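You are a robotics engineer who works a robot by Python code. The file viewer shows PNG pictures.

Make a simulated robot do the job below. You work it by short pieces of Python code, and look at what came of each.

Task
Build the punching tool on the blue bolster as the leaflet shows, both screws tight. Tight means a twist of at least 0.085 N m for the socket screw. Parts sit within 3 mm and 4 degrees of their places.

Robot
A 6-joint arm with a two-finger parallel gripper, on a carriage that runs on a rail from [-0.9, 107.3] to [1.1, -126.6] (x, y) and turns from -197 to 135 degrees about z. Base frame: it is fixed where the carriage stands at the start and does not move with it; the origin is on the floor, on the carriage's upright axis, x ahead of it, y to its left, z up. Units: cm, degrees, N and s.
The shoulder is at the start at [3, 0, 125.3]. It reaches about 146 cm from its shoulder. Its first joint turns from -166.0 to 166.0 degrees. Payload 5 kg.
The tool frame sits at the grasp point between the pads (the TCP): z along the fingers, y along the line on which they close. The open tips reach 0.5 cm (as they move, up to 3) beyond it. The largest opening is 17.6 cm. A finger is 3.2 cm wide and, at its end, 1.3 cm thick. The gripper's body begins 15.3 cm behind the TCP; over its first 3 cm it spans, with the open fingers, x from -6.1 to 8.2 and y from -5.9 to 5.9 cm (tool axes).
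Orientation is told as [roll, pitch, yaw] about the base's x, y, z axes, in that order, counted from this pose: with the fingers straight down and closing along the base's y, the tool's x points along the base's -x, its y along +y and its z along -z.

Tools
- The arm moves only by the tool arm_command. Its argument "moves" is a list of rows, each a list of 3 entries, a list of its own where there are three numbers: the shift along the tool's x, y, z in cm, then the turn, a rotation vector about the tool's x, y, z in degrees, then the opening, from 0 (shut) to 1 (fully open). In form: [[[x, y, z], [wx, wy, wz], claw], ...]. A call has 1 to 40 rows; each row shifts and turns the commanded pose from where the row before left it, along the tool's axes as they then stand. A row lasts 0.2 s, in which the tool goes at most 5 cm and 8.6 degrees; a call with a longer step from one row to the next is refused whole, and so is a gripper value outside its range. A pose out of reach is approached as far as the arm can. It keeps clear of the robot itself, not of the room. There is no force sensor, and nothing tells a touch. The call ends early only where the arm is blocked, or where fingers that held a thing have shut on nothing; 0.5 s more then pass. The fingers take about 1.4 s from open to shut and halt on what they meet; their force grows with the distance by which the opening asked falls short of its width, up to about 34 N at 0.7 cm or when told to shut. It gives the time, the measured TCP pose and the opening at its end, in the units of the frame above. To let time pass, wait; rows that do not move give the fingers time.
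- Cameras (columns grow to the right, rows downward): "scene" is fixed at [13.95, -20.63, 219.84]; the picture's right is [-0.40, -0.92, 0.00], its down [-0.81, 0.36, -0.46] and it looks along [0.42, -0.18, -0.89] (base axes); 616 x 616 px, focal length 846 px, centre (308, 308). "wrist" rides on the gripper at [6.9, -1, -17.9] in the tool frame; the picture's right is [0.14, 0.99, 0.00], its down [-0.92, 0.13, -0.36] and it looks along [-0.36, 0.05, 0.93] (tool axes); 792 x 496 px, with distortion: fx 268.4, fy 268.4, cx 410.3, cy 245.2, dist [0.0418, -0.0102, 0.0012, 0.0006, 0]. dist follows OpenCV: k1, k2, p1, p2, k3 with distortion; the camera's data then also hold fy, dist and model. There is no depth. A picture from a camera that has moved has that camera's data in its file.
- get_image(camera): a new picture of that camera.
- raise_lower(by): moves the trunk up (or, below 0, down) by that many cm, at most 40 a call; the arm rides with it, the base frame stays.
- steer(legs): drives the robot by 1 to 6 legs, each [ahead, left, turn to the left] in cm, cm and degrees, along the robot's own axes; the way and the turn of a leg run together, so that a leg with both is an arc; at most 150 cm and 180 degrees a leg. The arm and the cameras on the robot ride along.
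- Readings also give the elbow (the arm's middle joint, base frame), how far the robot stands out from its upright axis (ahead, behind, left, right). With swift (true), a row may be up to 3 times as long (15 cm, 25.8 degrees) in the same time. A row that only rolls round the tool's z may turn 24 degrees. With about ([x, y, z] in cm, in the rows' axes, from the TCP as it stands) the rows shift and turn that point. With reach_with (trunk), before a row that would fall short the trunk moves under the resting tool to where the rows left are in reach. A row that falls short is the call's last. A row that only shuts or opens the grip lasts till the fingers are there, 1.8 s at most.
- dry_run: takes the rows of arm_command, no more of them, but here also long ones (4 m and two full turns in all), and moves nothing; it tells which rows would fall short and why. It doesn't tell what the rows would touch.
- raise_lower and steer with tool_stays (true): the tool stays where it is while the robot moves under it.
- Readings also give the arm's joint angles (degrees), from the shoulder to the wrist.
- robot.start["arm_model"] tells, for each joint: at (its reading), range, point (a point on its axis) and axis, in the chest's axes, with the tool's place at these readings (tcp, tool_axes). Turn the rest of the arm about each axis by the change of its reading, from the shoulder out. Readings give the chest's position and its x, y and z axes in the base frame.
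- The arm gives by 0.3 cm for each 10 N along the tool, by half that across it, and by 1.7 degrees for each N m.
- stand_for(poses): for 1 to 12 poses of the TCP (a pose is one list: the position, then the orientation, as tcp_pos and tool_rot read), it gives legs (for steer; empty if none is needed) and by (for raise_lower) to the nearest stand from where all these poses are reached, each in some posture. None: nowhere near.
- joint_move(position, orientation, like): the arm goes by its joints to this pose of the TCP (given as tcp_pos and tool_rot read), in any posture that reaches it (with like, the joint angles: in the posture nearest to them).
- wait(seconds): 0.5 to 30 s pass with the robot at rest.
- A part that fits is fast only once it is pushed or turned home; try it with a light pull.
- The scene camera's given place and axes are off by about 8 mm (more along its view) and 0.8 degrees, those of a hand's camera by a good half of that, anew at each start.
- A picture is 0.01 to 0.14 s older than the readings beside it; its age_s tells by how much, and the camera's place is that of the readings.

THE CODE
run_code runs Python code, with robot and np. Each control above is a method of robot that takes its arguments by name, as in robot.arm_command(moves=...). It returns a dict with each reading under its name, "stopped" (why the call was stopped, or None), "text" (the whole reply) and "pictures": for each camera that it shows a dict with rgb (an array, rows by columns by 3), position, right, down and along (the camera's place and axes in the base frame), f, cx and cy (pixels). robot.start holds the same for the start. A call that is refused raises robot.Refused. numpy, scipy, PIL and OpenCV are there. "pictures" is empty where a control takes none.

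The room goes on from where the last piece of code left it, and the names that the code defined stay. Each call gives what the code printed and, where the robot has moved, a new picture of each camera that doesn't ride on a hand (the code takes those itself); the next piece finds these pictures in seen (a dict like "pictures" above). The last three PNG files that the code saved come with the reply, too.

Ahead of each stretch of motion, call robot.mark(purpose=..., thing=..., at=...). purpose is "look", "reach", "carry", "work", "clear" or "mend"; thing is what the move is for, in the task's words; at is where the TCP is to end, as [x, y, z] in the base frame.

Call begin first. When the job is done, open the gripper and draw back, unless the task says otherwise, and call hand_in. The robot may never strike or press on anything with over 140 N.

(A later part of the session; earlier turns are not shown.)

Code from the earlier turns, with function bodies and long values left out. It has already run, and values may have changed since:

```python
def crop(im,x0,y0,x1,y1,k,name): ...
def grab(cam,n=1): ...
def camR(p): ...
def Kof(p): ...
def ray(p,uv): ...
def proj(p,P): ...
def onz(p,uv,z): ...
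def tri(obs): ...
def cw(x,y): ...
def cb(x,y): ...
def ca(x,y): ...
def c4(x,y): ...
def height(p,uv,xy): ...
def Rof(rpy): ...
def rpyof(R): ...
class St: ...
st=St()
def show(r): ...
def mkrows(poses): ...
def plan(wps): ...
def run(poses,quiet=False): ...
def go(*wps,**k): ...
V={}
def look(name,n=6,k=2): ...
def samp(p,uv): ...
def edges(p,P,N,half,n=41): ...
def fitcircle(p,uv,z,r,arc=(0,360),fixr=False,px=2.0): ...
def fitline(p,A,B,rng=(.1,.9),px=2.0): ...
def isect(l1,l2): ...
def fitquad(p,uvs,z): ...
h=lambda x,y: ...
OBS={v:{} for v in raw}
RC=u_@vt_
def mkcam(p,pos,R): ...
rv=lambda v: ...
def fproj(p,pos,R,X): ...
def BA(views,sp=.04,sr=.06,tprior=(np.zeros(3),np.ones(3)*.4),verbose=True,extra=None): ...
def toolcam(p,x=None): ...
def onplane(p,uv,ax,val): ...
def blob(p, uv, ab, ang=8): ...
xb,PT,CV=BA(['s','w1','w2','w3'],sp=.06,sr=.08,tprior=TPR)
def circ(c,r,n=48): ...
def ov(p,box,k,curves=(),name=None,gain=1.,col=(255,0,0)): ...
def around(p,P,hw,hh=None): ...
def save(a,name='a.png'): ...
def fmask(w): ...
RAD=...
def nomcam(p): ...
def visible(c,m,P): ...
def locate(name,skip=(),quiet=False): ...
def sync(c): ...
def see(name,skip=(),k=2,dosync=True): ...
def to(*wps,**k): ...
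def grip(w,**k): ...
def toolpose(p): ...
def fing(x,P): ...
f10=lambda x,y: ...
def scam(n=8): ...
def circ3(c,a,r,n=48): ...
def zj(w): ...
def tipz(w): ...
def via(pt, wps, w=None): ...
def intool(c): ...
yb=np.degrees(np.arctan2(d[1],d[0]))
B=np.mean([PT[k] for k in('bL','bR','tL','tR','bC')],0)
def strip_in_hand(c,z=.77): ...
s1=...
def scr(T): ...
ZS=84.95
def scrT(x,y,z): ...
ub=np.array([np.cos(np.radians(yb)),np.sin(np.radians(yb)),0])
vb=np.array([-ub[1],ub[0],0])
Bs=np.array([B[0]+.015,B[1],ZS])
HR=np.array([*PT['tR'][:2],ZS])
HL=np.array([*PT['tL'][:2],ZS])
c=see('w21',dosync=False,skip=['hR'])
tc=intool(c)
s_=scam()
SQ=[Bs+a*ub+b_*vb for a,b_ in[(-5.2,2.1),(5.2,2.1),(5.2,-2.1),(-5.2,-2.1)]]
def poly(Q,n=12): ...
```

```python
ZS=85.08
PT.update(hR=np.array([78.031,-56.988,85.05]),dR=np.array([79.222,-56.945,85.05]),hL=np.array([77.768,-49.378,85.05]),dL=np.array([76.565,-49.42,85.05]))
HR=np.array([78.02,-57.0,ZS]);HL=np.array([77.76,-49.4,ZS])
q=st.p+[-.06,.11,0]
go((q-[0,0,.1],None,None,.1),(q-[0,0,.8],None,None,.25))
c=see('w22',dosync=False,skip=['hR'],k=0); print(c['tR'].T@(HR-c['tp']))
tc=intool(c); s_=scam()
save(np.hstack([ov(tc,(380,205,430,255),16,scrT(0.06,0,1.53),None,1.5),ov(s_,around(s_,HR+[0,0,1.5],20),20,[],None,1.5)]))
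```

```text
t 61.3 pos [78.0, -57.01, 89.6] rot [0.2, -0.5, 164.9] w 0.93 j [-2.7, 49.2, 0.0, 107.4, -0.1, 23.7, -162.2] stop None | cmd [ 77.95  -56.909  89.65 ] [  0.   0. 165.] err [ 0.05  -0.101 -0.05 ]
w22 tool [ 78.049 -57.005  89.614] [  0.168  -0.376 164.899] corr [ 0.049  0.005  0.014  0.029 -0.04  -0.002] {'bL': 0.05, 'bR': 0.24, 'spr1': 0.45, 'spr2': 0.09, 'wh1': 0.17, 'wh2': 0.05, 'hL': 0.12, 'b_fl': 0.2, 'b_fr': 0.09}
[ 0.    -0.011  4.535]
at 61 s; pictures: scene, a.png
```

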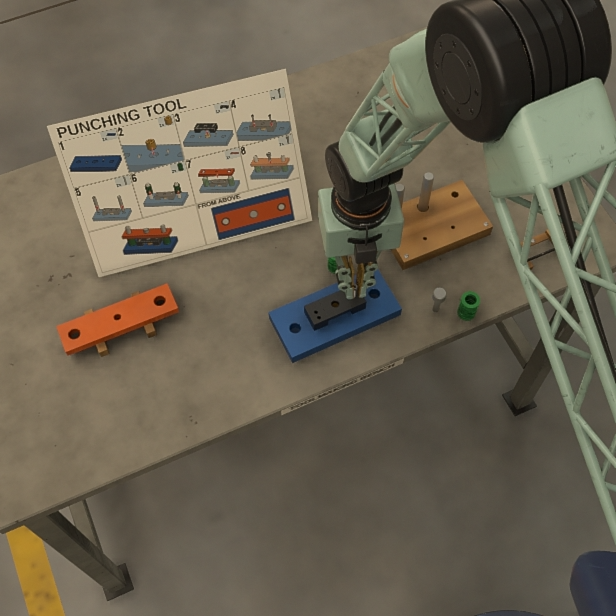

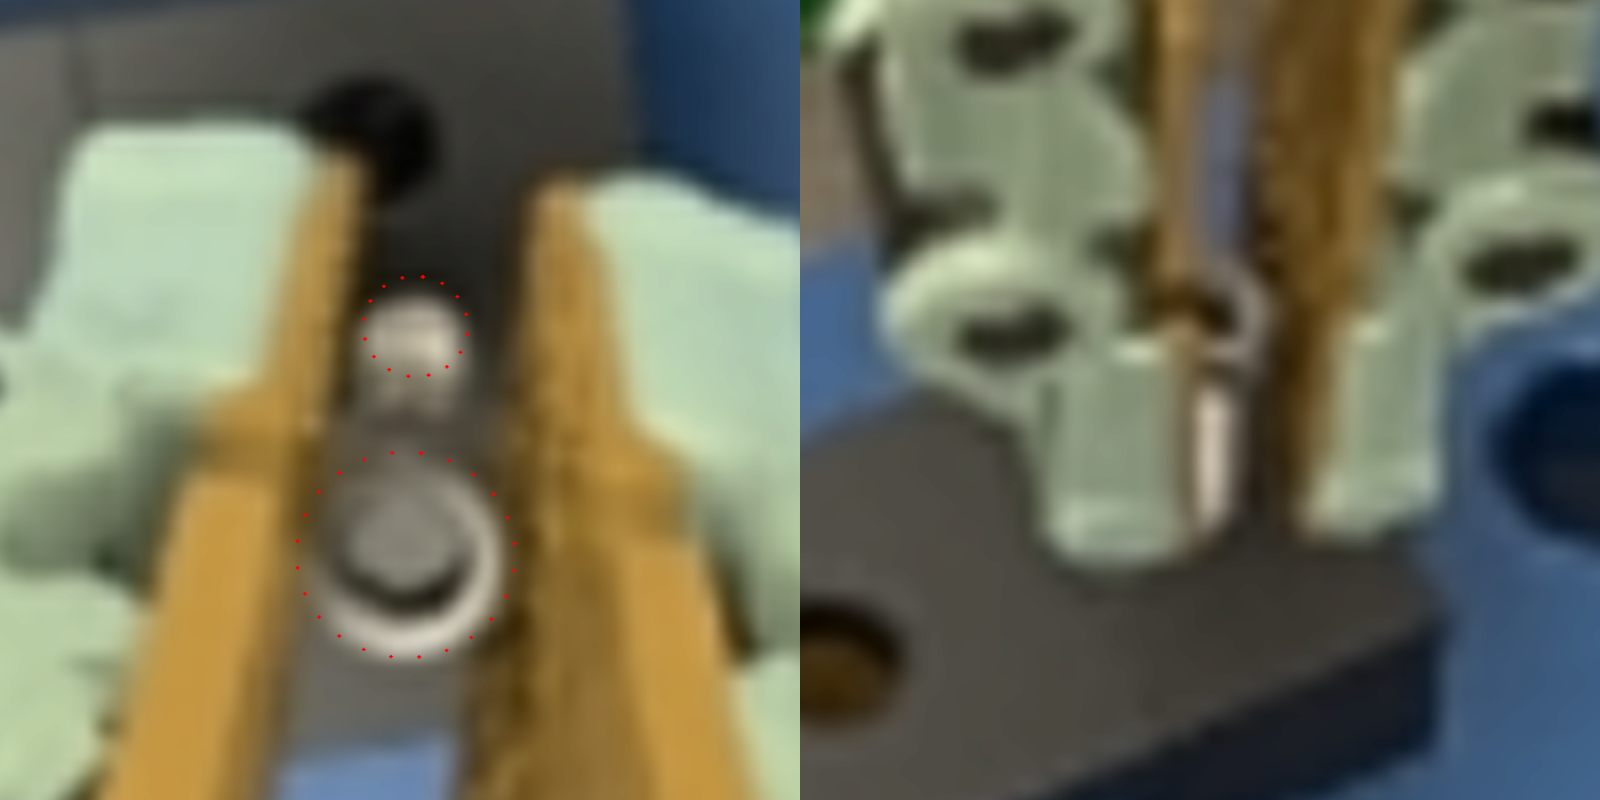

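```python
go(([st.p[0]-.02,st.p[1],87.85],None,None,.45))
c=see('w23',dosync=False,skip=['hR'],k=0); print(c['tR'].T@(HR-c['tp']))
s_a=scam()
grip(1.7)
c2=see('w24',dosync=False,skip=['hR'],k=0); print(c2['tR'].T@(HR-c2['tp']))
s_=scam()
save(np.vstack([np.hstack([ov(a,(385,215,425,255),16,[],None,1.5),ov(b,around(b,HR+[0,0,1],16),20,[],None,1.5)]) for a,b in[(c,s_a),(c2,s_)]]))
```

```text
t 62.8 pos [78.0, -56.85, 87.83] rot [0.2, 0.2, 164.8] w 0.93 j [-2.9, 50.5, 0.0, 107.6, -0.6, 21.9, -161.5] stop None | cmd [ 77.93  -56.909  87.85 ] [  0.   0. 165.] err [ 0.07   0.059 -0.02 ]
w23 tool [ 78.032 -56.93   87.83 ] [  0.197   0.077 164.858] corr [ 0.032 -0.08  -0.     0.012  0.084 -0.002] {'bL': 0.06, 'bR': 0.21, 'spr1': 0.51, 'spr2': 0.1, 'wh1': 0.08, 'wh2': 0.13, 'hL': 0.16, 'b_fl': 0.36, 'b_fr': 0.13}
[0.003 0.062 2.75 ]
t 63.3 pos [78.0, -56.87, 87.95] rot [0.2, 0.2, 164.8] w 1.69 j [-2.9, 50.5, 0.0, 107.6, -0.7, 21.9, -161.5] stop None | cmd [ 77.93  -56.909  87.85 ] [  0.   0. 165.] err [0.07  0.039 0.1  ]
w24 tool [ 78.026 -56.933  87.909] [  0.209   0.129 164.883] corr [ 0.026 -0.063 -0.041  0.019  0.057  0.057] {'bL': 0.06, 'spr1': 0.52, 'spr2': 0.07, 'wh1': 0.15, 'wh2': 0.18, 'b_fl': 0.27, 'b_fr': 0.05}
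[0.006 0.056 2.83 ]
at 63 s; pictures: scene, a.png
```

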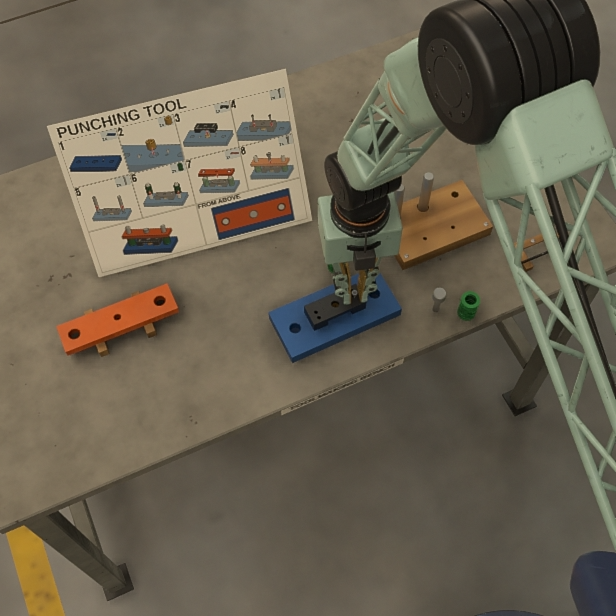

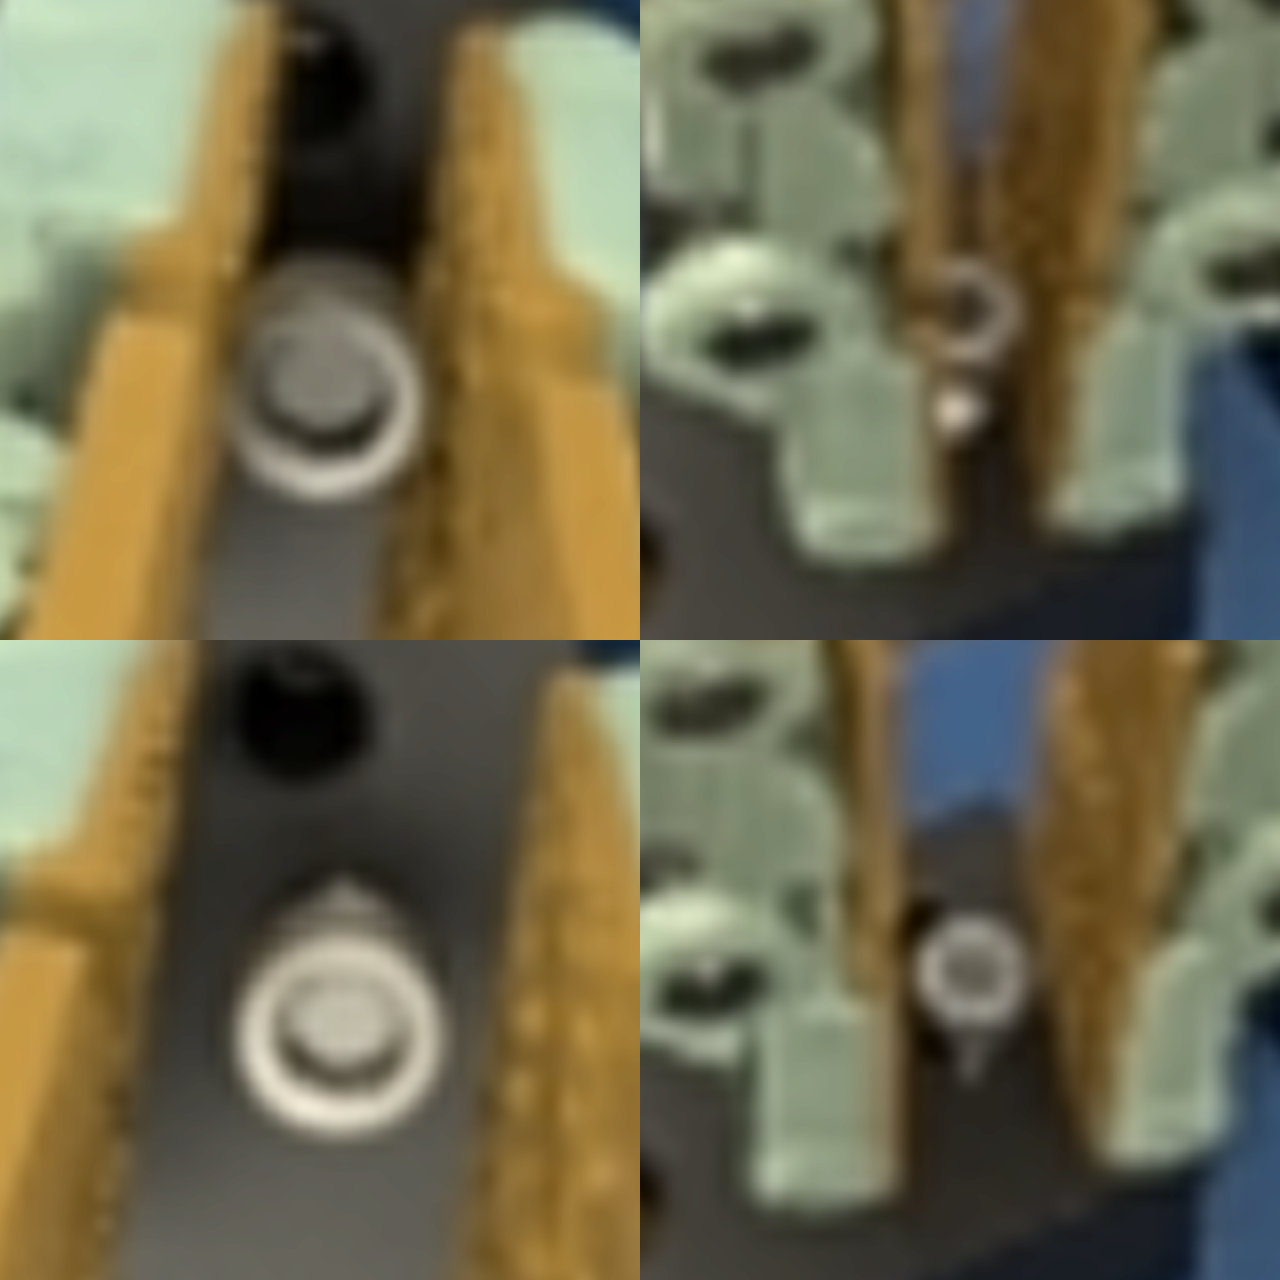

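```python
def tipz(w): return zj(w)+4.57
def ringfit(p,P,rad=.39):
    # centre of the bright ring of a screw head
    th=np.linspace(0,2*np.pi,36,endpoint=False);N=np.stack([np.cos(th),np.sin(th),0*th],1);best=None
    g=np.arange(-.25,.251,.01); D=np.stack(np.meshgrid(g,g,[0]),-1).reshape(-1,3)
    def ringv(r): return samp(p,proj(p,(P+D[:,None]+r*N).reshape(-1,3))).mean(-1).reshape(len(D),-1)
    sc=(ringv(rad)-.7*ringv(.58)-.3*ringv(.22)).mean(1); i=sc.argmax(); return proj(p,P+D[i])[0]
def head(c,s_,H,z=86.0):
    P=np.array([H[0],H[1],z]); X,e=tri([(c,ringfit(c,P)),(s_,ringfit(s_,P))]); print('head',X,e,'in tool',c['tR'].T@(X-c['tp'])); return X
head(c2,s_,HR)
robot.mark(purpose='work',thing='first socket screw',at=[HR[0],HR[1],87.9])
PW=np.array([st.p[0],st.p[1]-.05,88.03])
go((PW,None,None,1),quiet=True)
grip(.6)
def spin(y,dz=0,w=None,step=23,**k):
    n=int(np.ceil(abs(y-st.e[2])/step)); return [(st.p.copy(),np.array([0,0,st.e[2]+(y-st.e[2])*i/n]),st.w if w is None else w) for i in range(1,n+1)]
go((PW-[0,0,.12],None,None,1),(None,-162,None))
c=see('w25',dosync=False,skip=['hR'],k=0); print(c['tR'].T@(HR-c['tp']))
go((PW,None,1.7,1),(None,None,1.7),(None,165,1.7))
c2=see('w26',dosync=False,skip=['hR'],k=0); s_=scam(); head(c2,s_,HR)
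save(np.hstack([ov(c,(385,215,425,255),13,[],None,1.5),ov(c2,(385,215,425,255),13,[],None,1.5),ov(s_,around(s_,HR+[0,0,1],13),20,[],None,1.5)]))
```

```text
head [ 78.009 -57.     86.183] [array([-0.1, -0. ]), array([ 0.1, -0. ])] in tool [-0.002  0.063  1.727]
t 64.4 pos [78.06, -57.15, 87.91] rot [0.1, 0.2, 164.8] w 0.96 j [-2.8, 50.4, 0.0, 107.7, -0.5, 21.8, -161.8] stop None | cmd [ 77.93  -56.959  88.03 ] [  0.   0. 165.] err [ 0.13  -0.191 -0.12 ]
t 68.8 pos [78.01, -57.0, 87.85] rot [0.0, 0.0, -162.2] w 0.96 j [-2.7, 50.5, 0.0, 107.7, -0.1, 21.8, 164.8] stop None | cmd [ 77.93  -56.959  87.91 ] [   0.    0. -162.] err [ 0.08  -0.041 -0.06 ]
w25 tool [ 78.002 -57.036  87.828] [  -0.006   -0.015 -162.188] corr [-0.008 -0.036 -0.022  0.031  0.055 -0.003] {'bL': 0.25, 'spr1': 0.41, 'wh1': 0.11, 'wh2': 0.08, 'hL': 0.44, 'dL': 0.14, 'b_fl': 0.06, 'b_fr': 0.05, 'b_nl': 0.17}
[ 0.029 -0.029  2.748]
t 73.3 pos [77.94, -57.02, 88.0] rot [0.1, 0.0, 165.2] w 1.72 j [-2.7, 50.4, 0.0, 107.7, -0.1, 22.0, -162.6] stop None | cmd [ 77.93  -56.959  88.03 ] [  0.   0. 165.] err [ 0.01  -0.061 -0.03 ]
w26 tool [ 77.994 -57.055  88.014] [  0.081   0.016 165.355] corr [ 0.054 -0.035  0.014  0.024  0.018  0.095] {'bL': 0.02, 'spr1': 0.56, 'spr2': 0.07, 'wh1': 0.21, 'wh2': 0.12, 'b_fl': 0.69, 'b_fr': 0.1}
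head [ 78.027 -57.002  86.127] [array([-0.1, -0. ]), array([ 0., -0.])] in tool [ 0.018 -0.063  1.887]
at 73 s; pictures: scene, a.png
```

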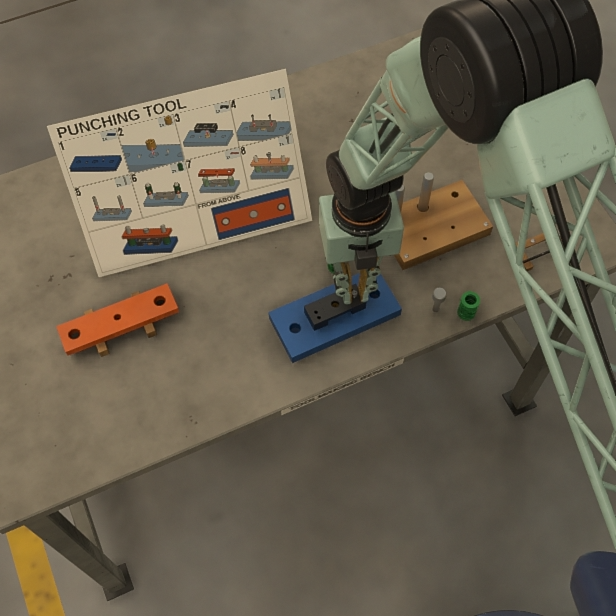

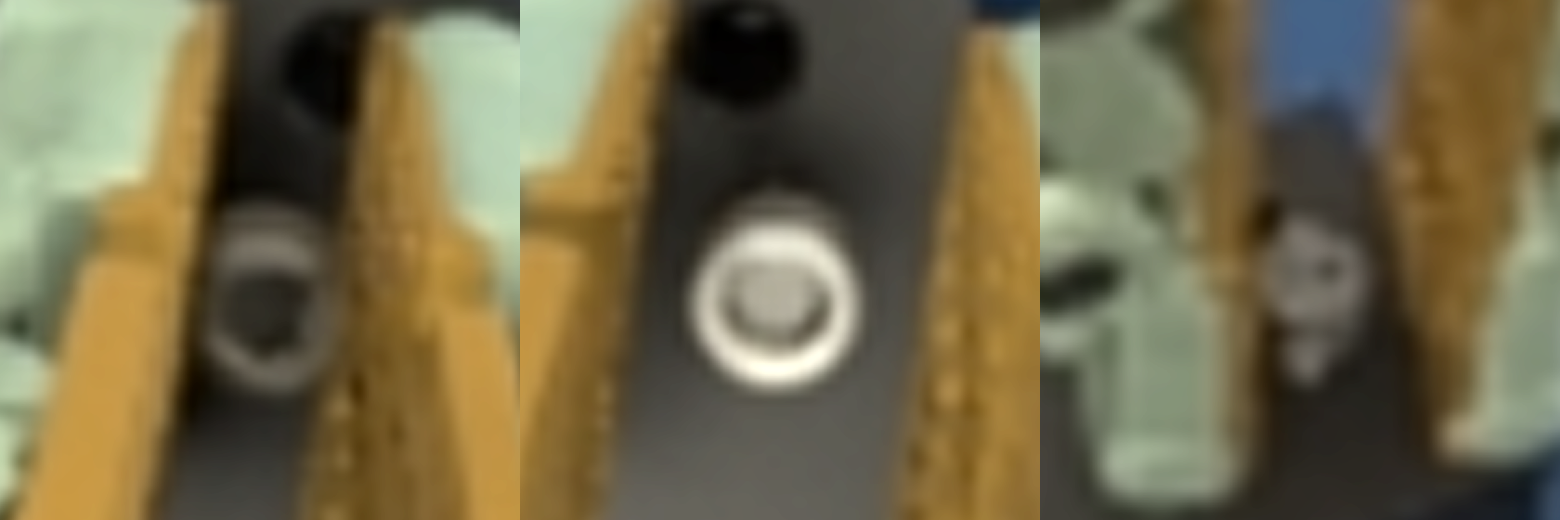

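```python
cnt=[100]
def nm(): cnt[0]+=1; return 'v%d'%cnt[0]
def stroke(H,sk,wg=.6,back=True):
    grip(wg,quiet=True)
    r=go((PW-[0,0,.12],None,None,1),(None,-162,None))
    n=nm();look(n,k=0); c=locate(n,sk,quiet=True)
    go((PW,None,1.7,1),(None,None,1.7),(None,165,1.7),quiet=True)
    n=nm();look(n,k=0); c2=locate(n,sk,quiet=True); s_=scam(); X=head(c2,s_,H,85.9)
    return np.hstack([ov(c,(385,215,425,255),13,[],None,1.5),ov(c2,(385,215,425,255),13,[],None,1.5),ov(s_,around(s_,H+[0,0,1],13),20,[],None,1.5)])
save(np.vstack([stroke(HR,['hR']) for i in range(2)]))
```

```text
t 78.5 pos [78.03, -56.87, 87.78] rot [0.1, 0.2, -162.4] w 0.95 j [-2.6, 50.5, 0.0, 107.8, 0.2, 21.6, 164.7] stop None | cmd [ 77.93  -56.959  87.91 ] [   0.    0. -162.] err [ 0.1    0.089 -0.13 ]
head [ 78.02  -57.011  85.981] [array([-0., -0.]), array([ 0., -0.])] in tool [-0.021  0.028  1.991]
t 88.2 pos [78.08, -57.11, 87.84] rot [-0.1, -0.2, -162.2] w 0.98 j [-2.7, 50.5, 0.0, 107.5, 0.1, 22.2, 164.7] stop None | cmd [ 77.93  -56.959  87.91 ] [   0.    0. -162.] err [ 0.15  -0.151 -0.07 ]
head [ 78.011 -57.011  85.892] [array([-0.1, -0. ]), array([ 0.1, -0. ])] in tool [-0.033 -0.079  2.021]
at 93 s; pictures: scene, a.png
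```

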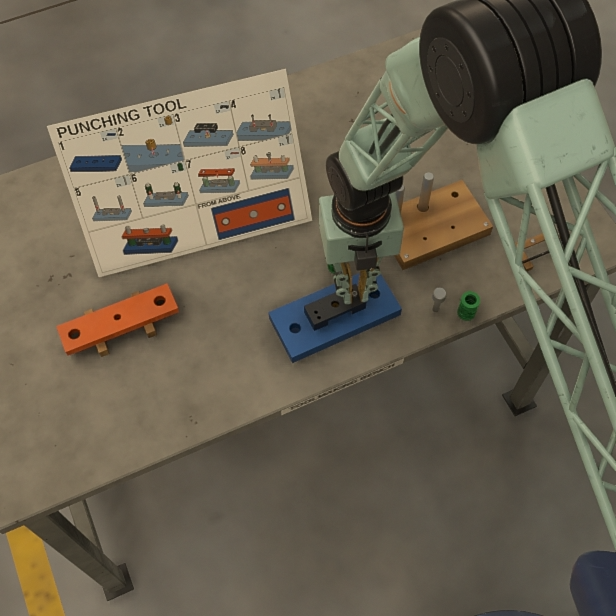

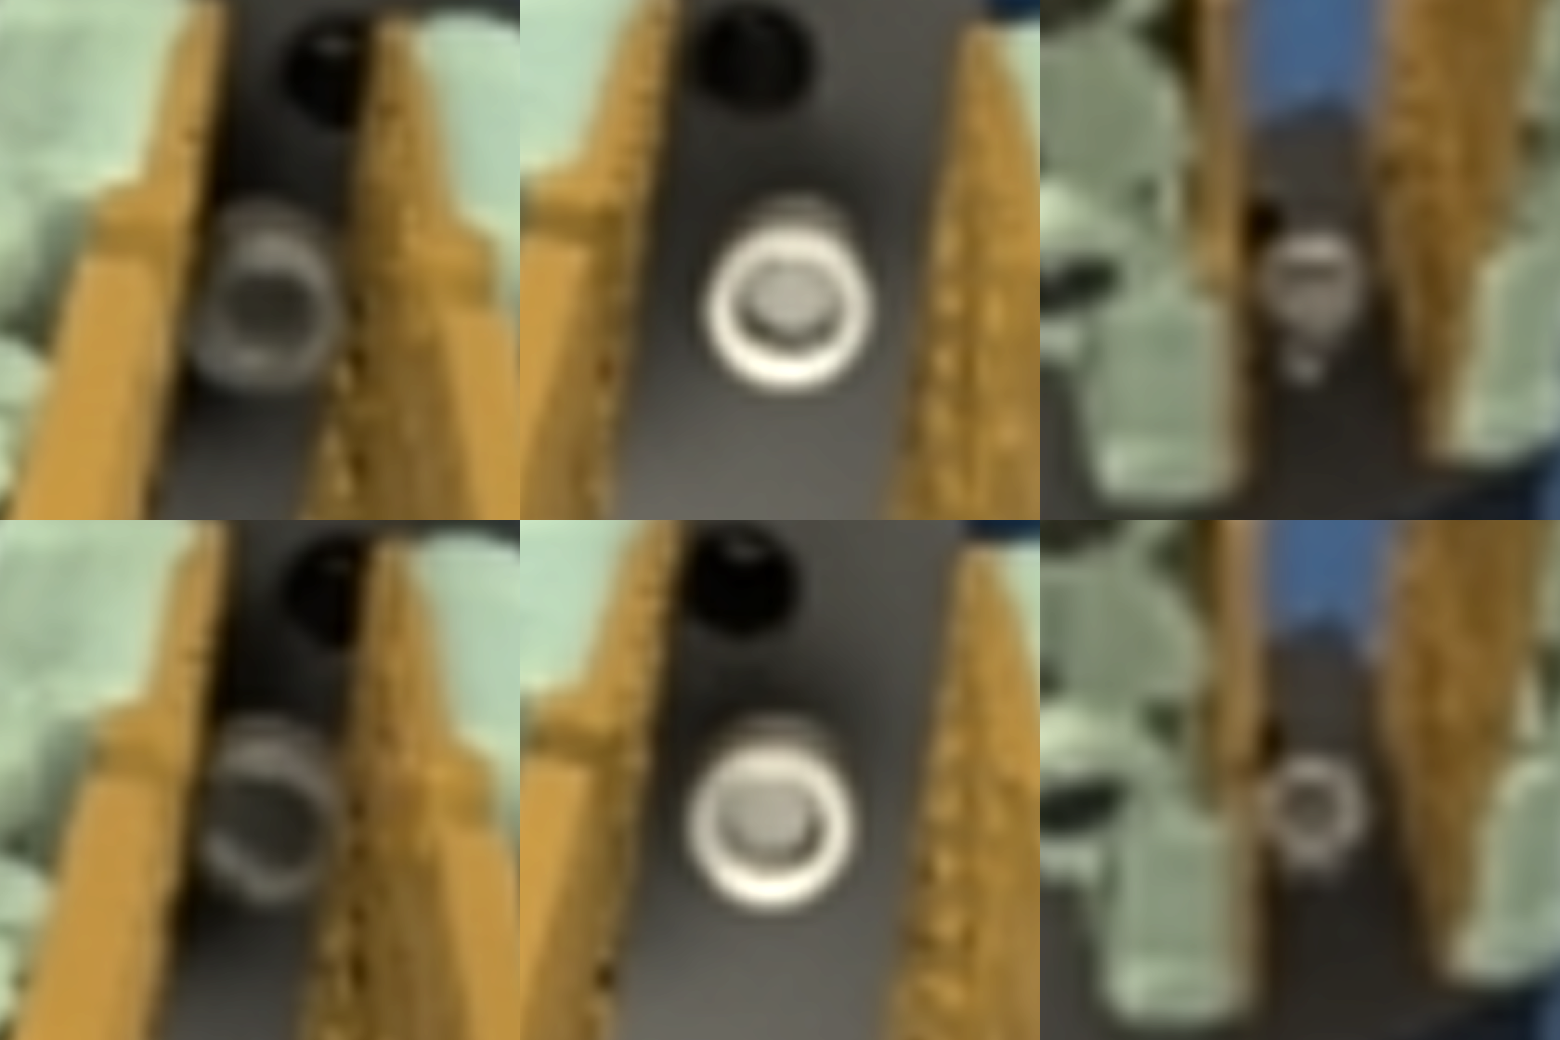

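```python
save(np.vstack([stroke(HR,['hR']) for i in range(2)]))
```

```text
t 97.7 pos [78.15, -57.01, 88.01] rot [0.1, -0.3, -162.0] w 0.98 j [-2.7, 50.6, 0.0, 107.5, -0.3, 22.2, 164.9] stop None | cmd [ 77.93  -56.959  87.91 ] [   0.    0. -162.] err [ 0.22  -0.051  0.1  ]
head [ 78.027 -57.009  85.864] [array([0., 0.]), array([-0.,  0.])] in tool [-0.011 -0.024  2.047]
t 107.4 pos [78.14, -56.96, 87.86] rot [0.0, 0.0, -162.3] w 0.97 j [-2.7, 50.5, 0.0, 107.6, 0.0, 21.8, 164.9] stop None | cmd [ 77.93  -56.959  87.91 ] [   0.    0. -162.] err [ 0.21  -0.001 -0.05 ]
head [ 78.012 -57.004  85.724] [array([-0.1, -0. ]), array([ 0., -0.])] in tool [-0.012 -0.032  2.26 ]
at 112 s; pictures: scene, a.png
```

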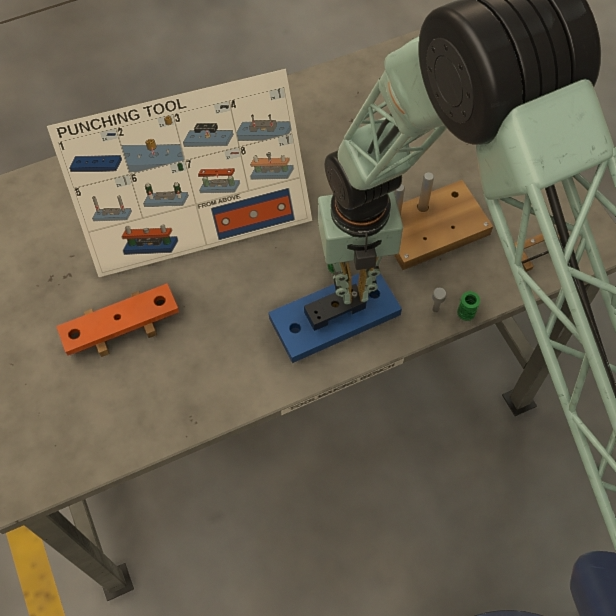

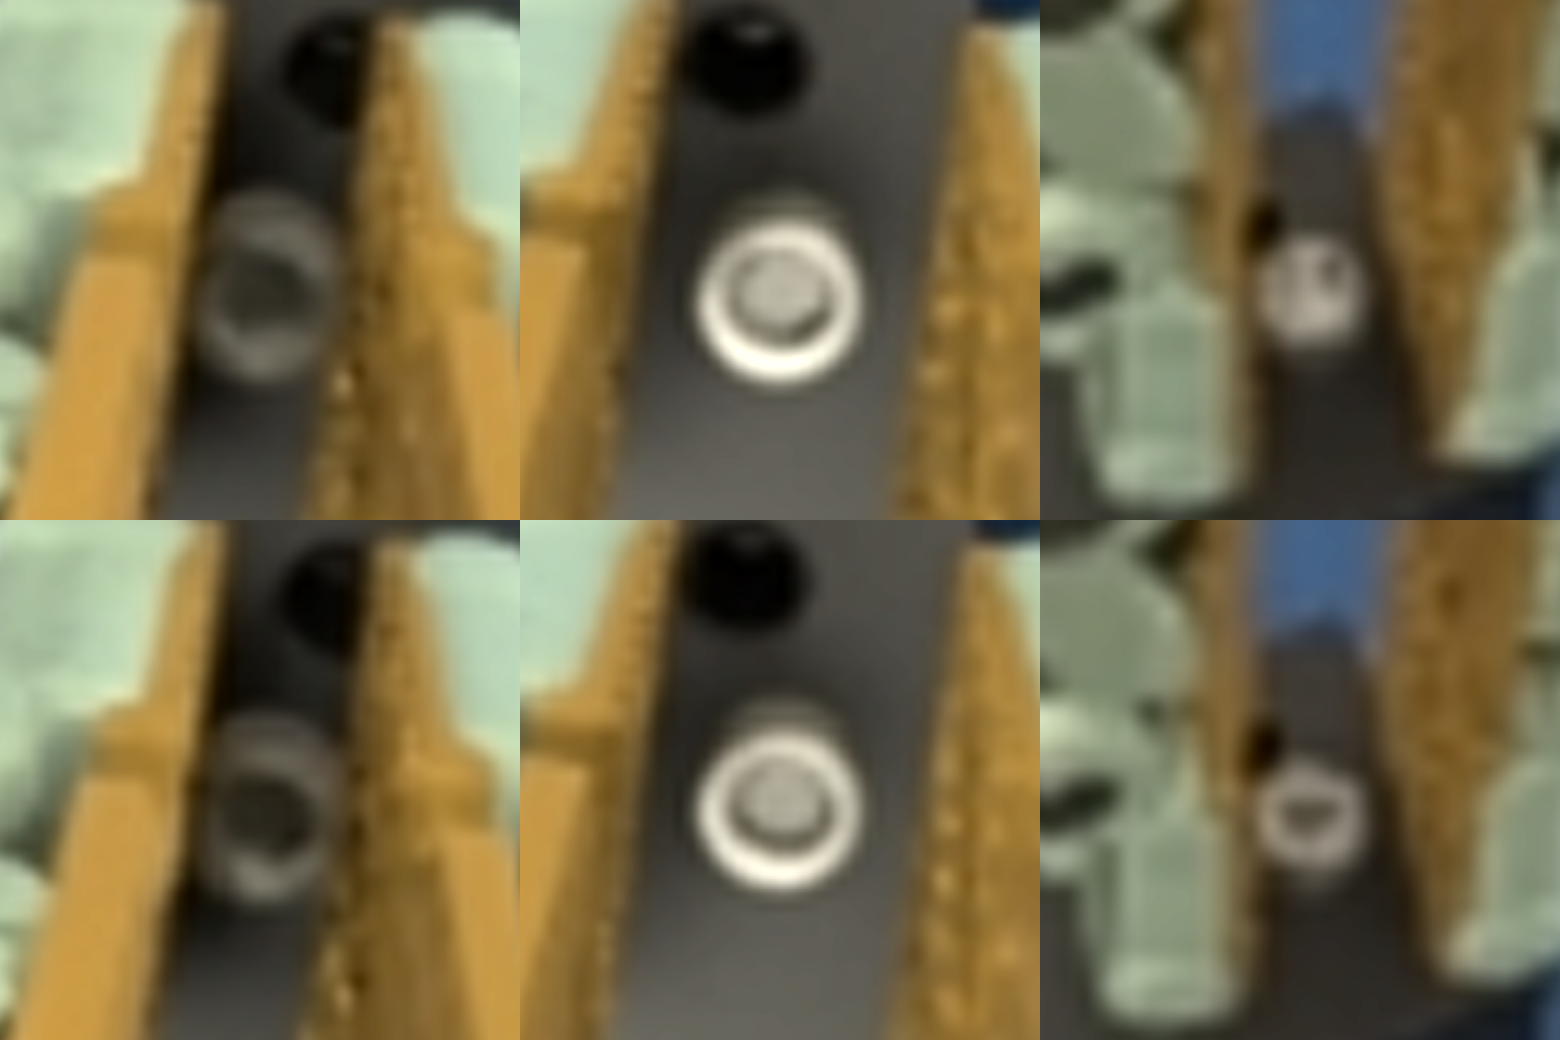

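```python
def peek(sk=(),n=8):
    k=nm();look(k,n=n,k=0); c=locate(k,sk,quiet=True); print(k,c['tp'],rpyof(c['tR']),'lag',round(rpyof(c['tR'])[2]-st.e[2],3),'cam',round(rpyof(camR(V[k])@RC.T)[2]-st.e[2],3),len(OBS[k])); return c
grip(.6,quiet=True); cs_=[peek(['hR'])]
go((PW-[0,0,.12],None,None,1),(None,10,None),(None,7,None),(None,4,None),(None,2,None),(None,0,None))
cs_.append(peek(['hR']))
def norm(a): a=a.astype(float); return np.clip(a*200/np.percentile(a[a.shape[0]//3:-a.shape[0]//3,a.shape[1]//3:-a.shape[1]//3],99),0,255).astype(np.uint8)
save(np.hstack([norm(ov(q,(393,225,418,250),24)) for q in cs_]))
```

```text
v109 [ 78.019 -57.024  88.014] [  0.291  -0.025 164.882] lag -0.118 cam -0.123 9
t 115.7 pos [77.98, -57.07, 87.92] rot [-0.2, 0.1, -0.3] w 0.84 j [-2.8, 50.5, 0.0, 107.5, -0.8, 22.2, 3.8] stop None | cmd [ 77.93  -56.959  87.91 ] [0. 0. 0.] err [ 0.05  -0.111  0.01 ]
v110 [ 77.988 -57.002  87.996] [-0.305  0.156 -0.272] lag -0.272 cam -0.246 12
at 116 s; pictures: scene, a.png
```

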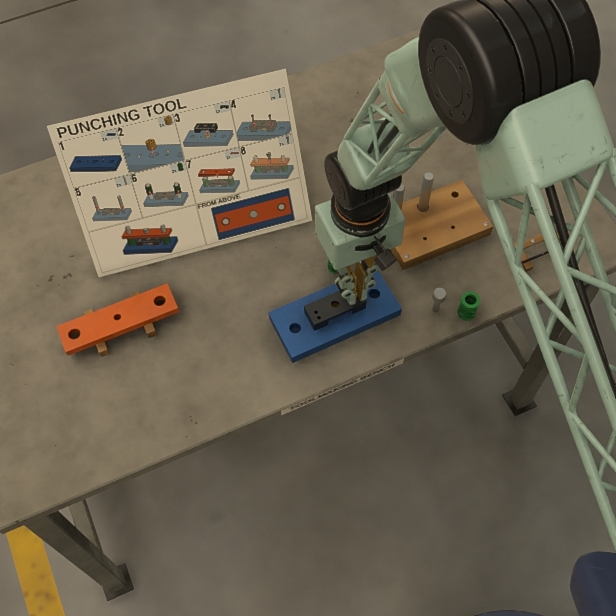

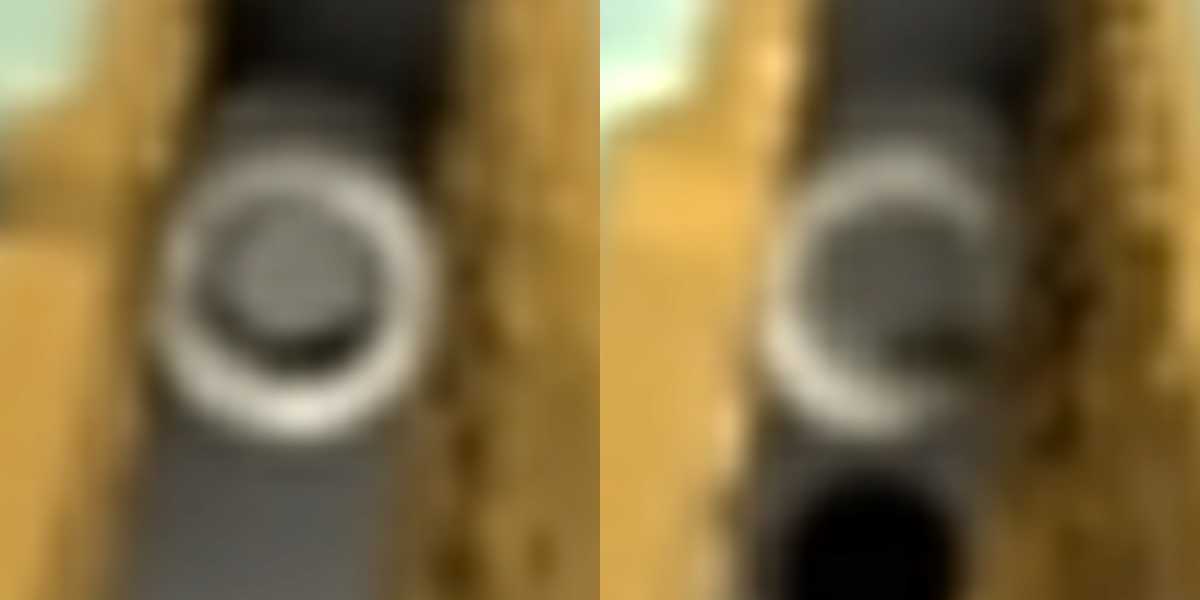

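```python
grip(1.5,quiet=True); a=peek(['hR']); s_=scam()
print(height(a,ringfit(a,np.array([HR[0],HR[1],85.7])),[78.017,-57.006]))
go(([PW[0]+.03,PW[1],87.8],None,None,1),quiet=True)
grip(0); b=peek(['hR'])
save(np.hstack([norm(ov(q,(388,220,423,255),18)) for q in (a,b)]))
```

```text
v111 [ 78.064 -57.026  87.922] [-0.001  0.143 -0.117] lag -0.117 cam -0.089 13
[ 78.017 -57.008  85.65 ]
t 117.6 pos [78.18, -57.03, 87.88] rot [0.1, 0.0, -0.1] w 0.84 j [-2.6, 50.5, 0.0, 107.6, 0.4, 21.8, 2.3] stop None | cmd [ 77.96  -56.959  87.8  ] [0. 0. 0.] err [ 0.22  -0.071  0.08 ]
v112 [ 78.069 -57.025  87.878] [ 0.173 -0.042 -0.127] lag -0.127 cam -0.086 12
at 118 s; pictures: scene, a.png
```

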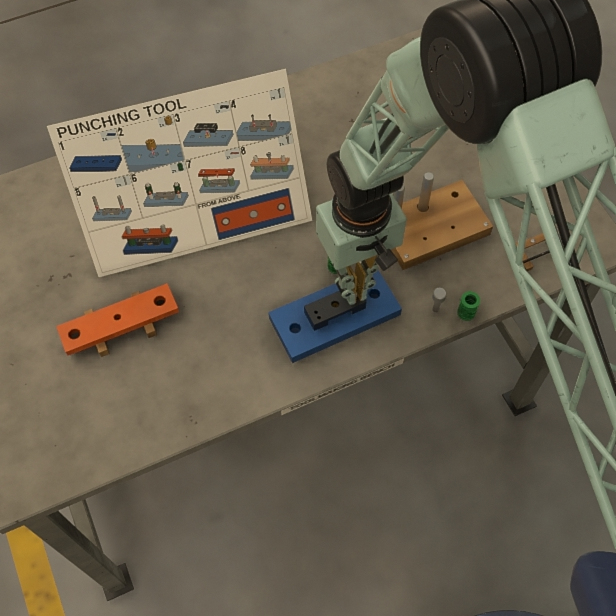

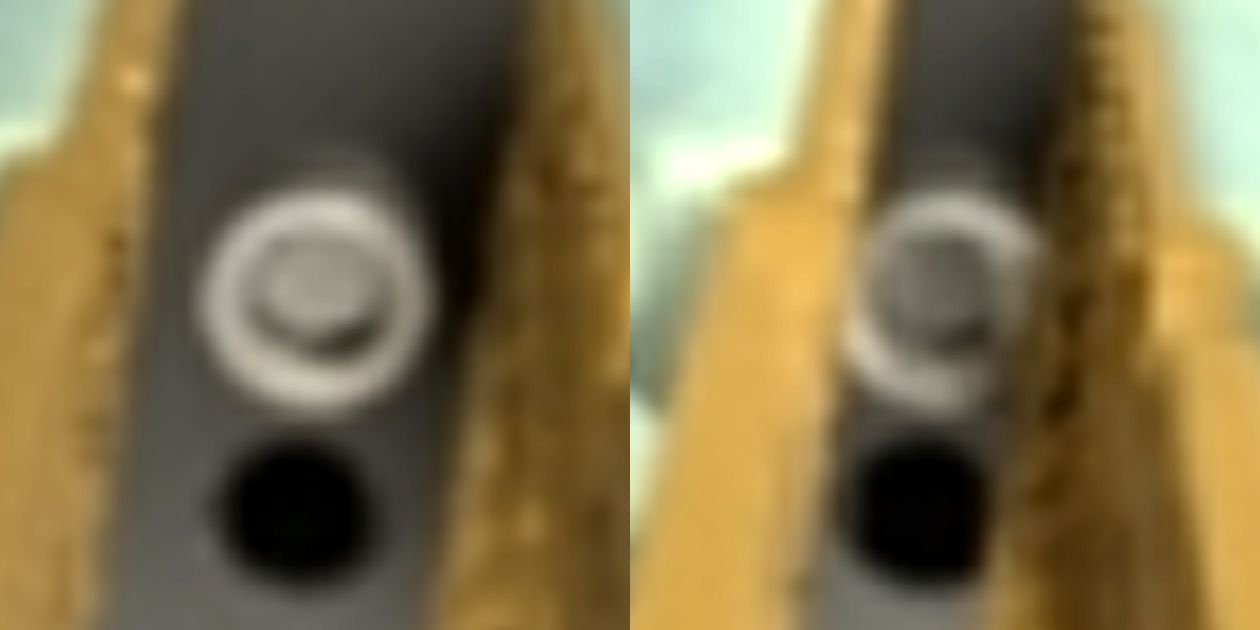

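```python
cs_=[b]
for y in(-30,-75,-120):
    go((None,y+6,None),(None,y+3,None),(None,y,None)); cs_.append(peek(['hR']))
grip(1.5,quiet=True); cs_.append(peek(['hR']))
def rect(p,P,half=.7,n=300):
    g=np.linspace(half,-half,n); Q=np.stack([P[0]+g[:,None]+0*g[None],P[1]+0*g[:,None]+g[None],np.full((n,n),P[2])],-1)
    return np.clip(samp(p,proj(p,Q.reshape(-1,3)).reshape(n,n,2)),0,255).astype(np.uint8)
Hh=np.array([78.017,-57.006,85.68])
save(np.vstack([np.hstack([norm(ov(q,(393,225,418,250),12)) for q in [a]+cs_]),np.hstack([norm(rect(q,Hh)) for q in [a]+cs_])]))
```

```text
t 118.9 pos [78.17, -57.05, 87.88] rot [0.0, -0.1, -29.8] w 0.87 j [-2.7, 50.5, 0.0, 107.7, 0.0, 21.7, 32.4] stop None | cmd [ 77.96  -56.959  87.8  ] [  0.   0. -30.] err [ 0.21  -0.091  0.08 ]
v113 [ 78.071 -57.036  87.862] [ -0.017  -0.066 -29.787] lag 0.213 cam 0.173 5
t 120.0 pos [78.13, -57.05, 87.94] rot [0.0, 0.0, -74.7] w 0.95 j [-2.7, 50.5, 0.0, 107.6, -0.1, 21.9, 77.4] stop None | cmd [ 77.96  -56.959  87.8  ] [  0.   0. -75.] err [ 0.17  -0.091  0.14 ]
v114 [ 78.012 -57.053  87.939] [ -0.081  -0.196 -74.603] lag 0.397 cam 0.246 6
t 121.0 pos [78.06, -56.94, 88.12] rot [-0.1, -0.1, -119.8] w 0.95 j [-2.7, 50.5, 0.0, 107.5, -0.3, 22.2, 122.7] stop None | cmd [ 77.96  -56.959  87.8  ] [   0.    0. -120.] err [0.1   0.019 0.32 ]
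v115 [ 78.049 -57.015  88.012] [  -0.145   -0.141 -119.637] lag 0.363 cam 0.244 5
v116 [ 78.051 -57.008  87.899] [  -0.091   -0.022 -119.899] lag 0.101 cam -0.006 4
at 122 s; pictures: scene, a.png
```

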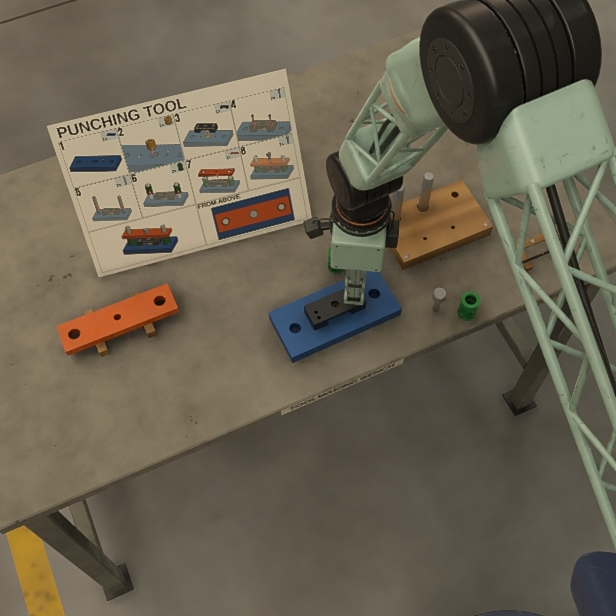

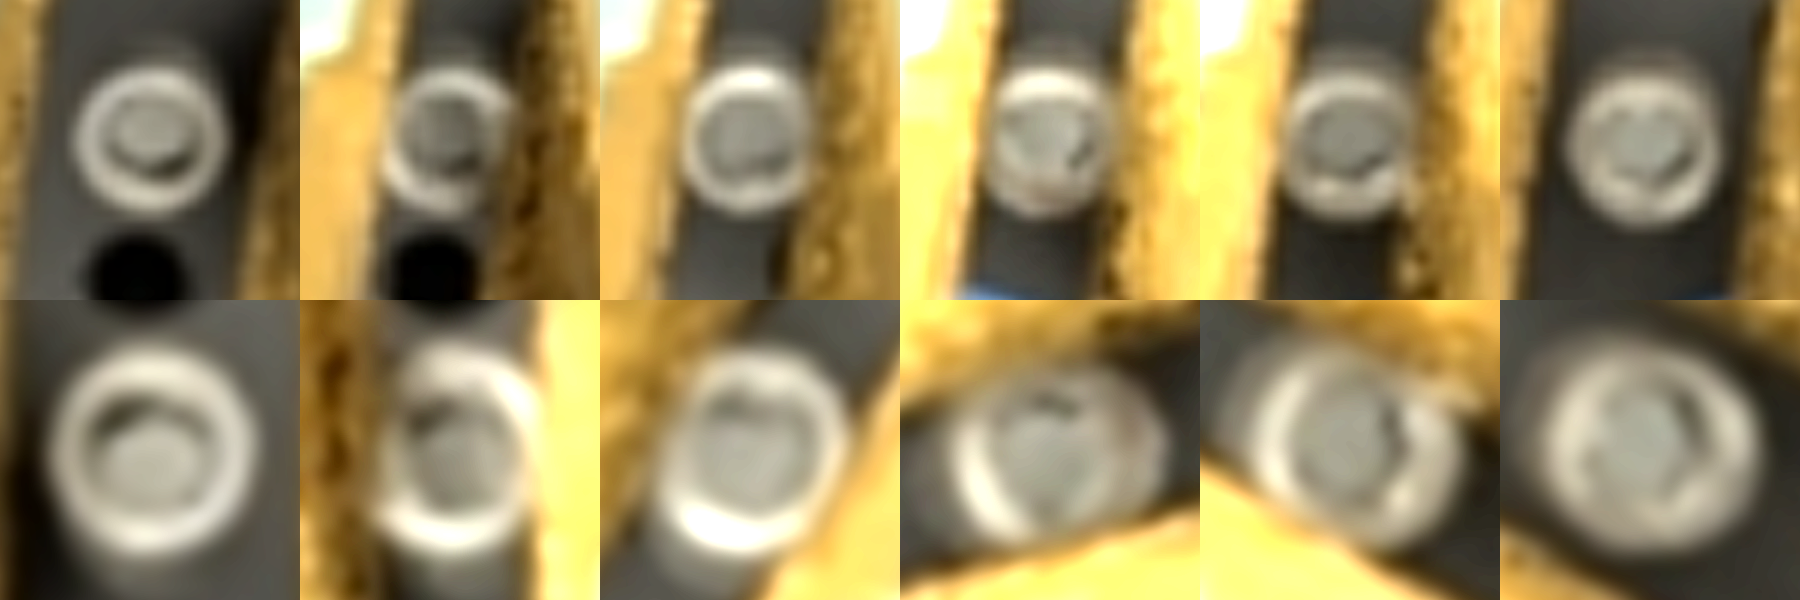

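```python
s1b,e=tri([(CV['w19'],ringfit(CV['w19'],s1)),(CV['w17'],ringfit(CV['w17'],s1)),(CV['w4'],ringfit(CV['w4'],s1))]); print(s1b,e)
robot.mark(purpose='reach',thing='second socket screw',at=[s1[0],s1[1],85.4])
go(([st.p[0],st.p[1],89.8],-116,2,2),([80,-57.7,91],-100,2,2),([93.8,-61.9,90.3],15,2,2),([s1[0],s1[1],88.5],20,2,1.2),([s1[0]-.04,s1[1]+.05,87],20,2,.8))
c=see('w30',dosync=False,skip=['hR','b_fl']); print(c['tR'].T@(s1b-c['tp']), c['tR'].T@(onz(c,ringfit(c,s1),83.7)-c['tp']))
ov(c,around(c,Hh,30),20,[circ(Hh,.5,24),circ(Hh-[0,0,.6],.5,24)],'a.png',1.5);
```

```text
[ 94.901 -62.269  83.677] [array([-0.1,  0.2]), array([-0.2, -0.1]), array([-0.2, -0.1])]
t 126.6 pos [94.9, -62.2, 86.88] rot [-0.2, 0.2, 19.9] w 2.05 j [0.9, 60.0, 0.0, 81.0, -0.5, 39.1, -20.5] stop None | cmd [ 94.818 -62.184  87.   ] [ 0.  0. 20.] err [ 0.082 -0.016 -0.12 ]
w30 tool [ 94.972 -62.193  86.876] [-0.255  0.213 19.916] corr [ 0.072  0.007 -0.004 -0.027 -0.035  0.003] {'bL': 0.65, 'spr1': 0.25, 'orR': 0.09, 'dR': 0.51, 'hL': 0.99, 'dL': 0.15, 'b_fr': 0.1}
[ 0.081 -0.033  3.199] [ 0.091 -0.043  3.176]
at 127 s; pictures: scene, w.png, a.png
```

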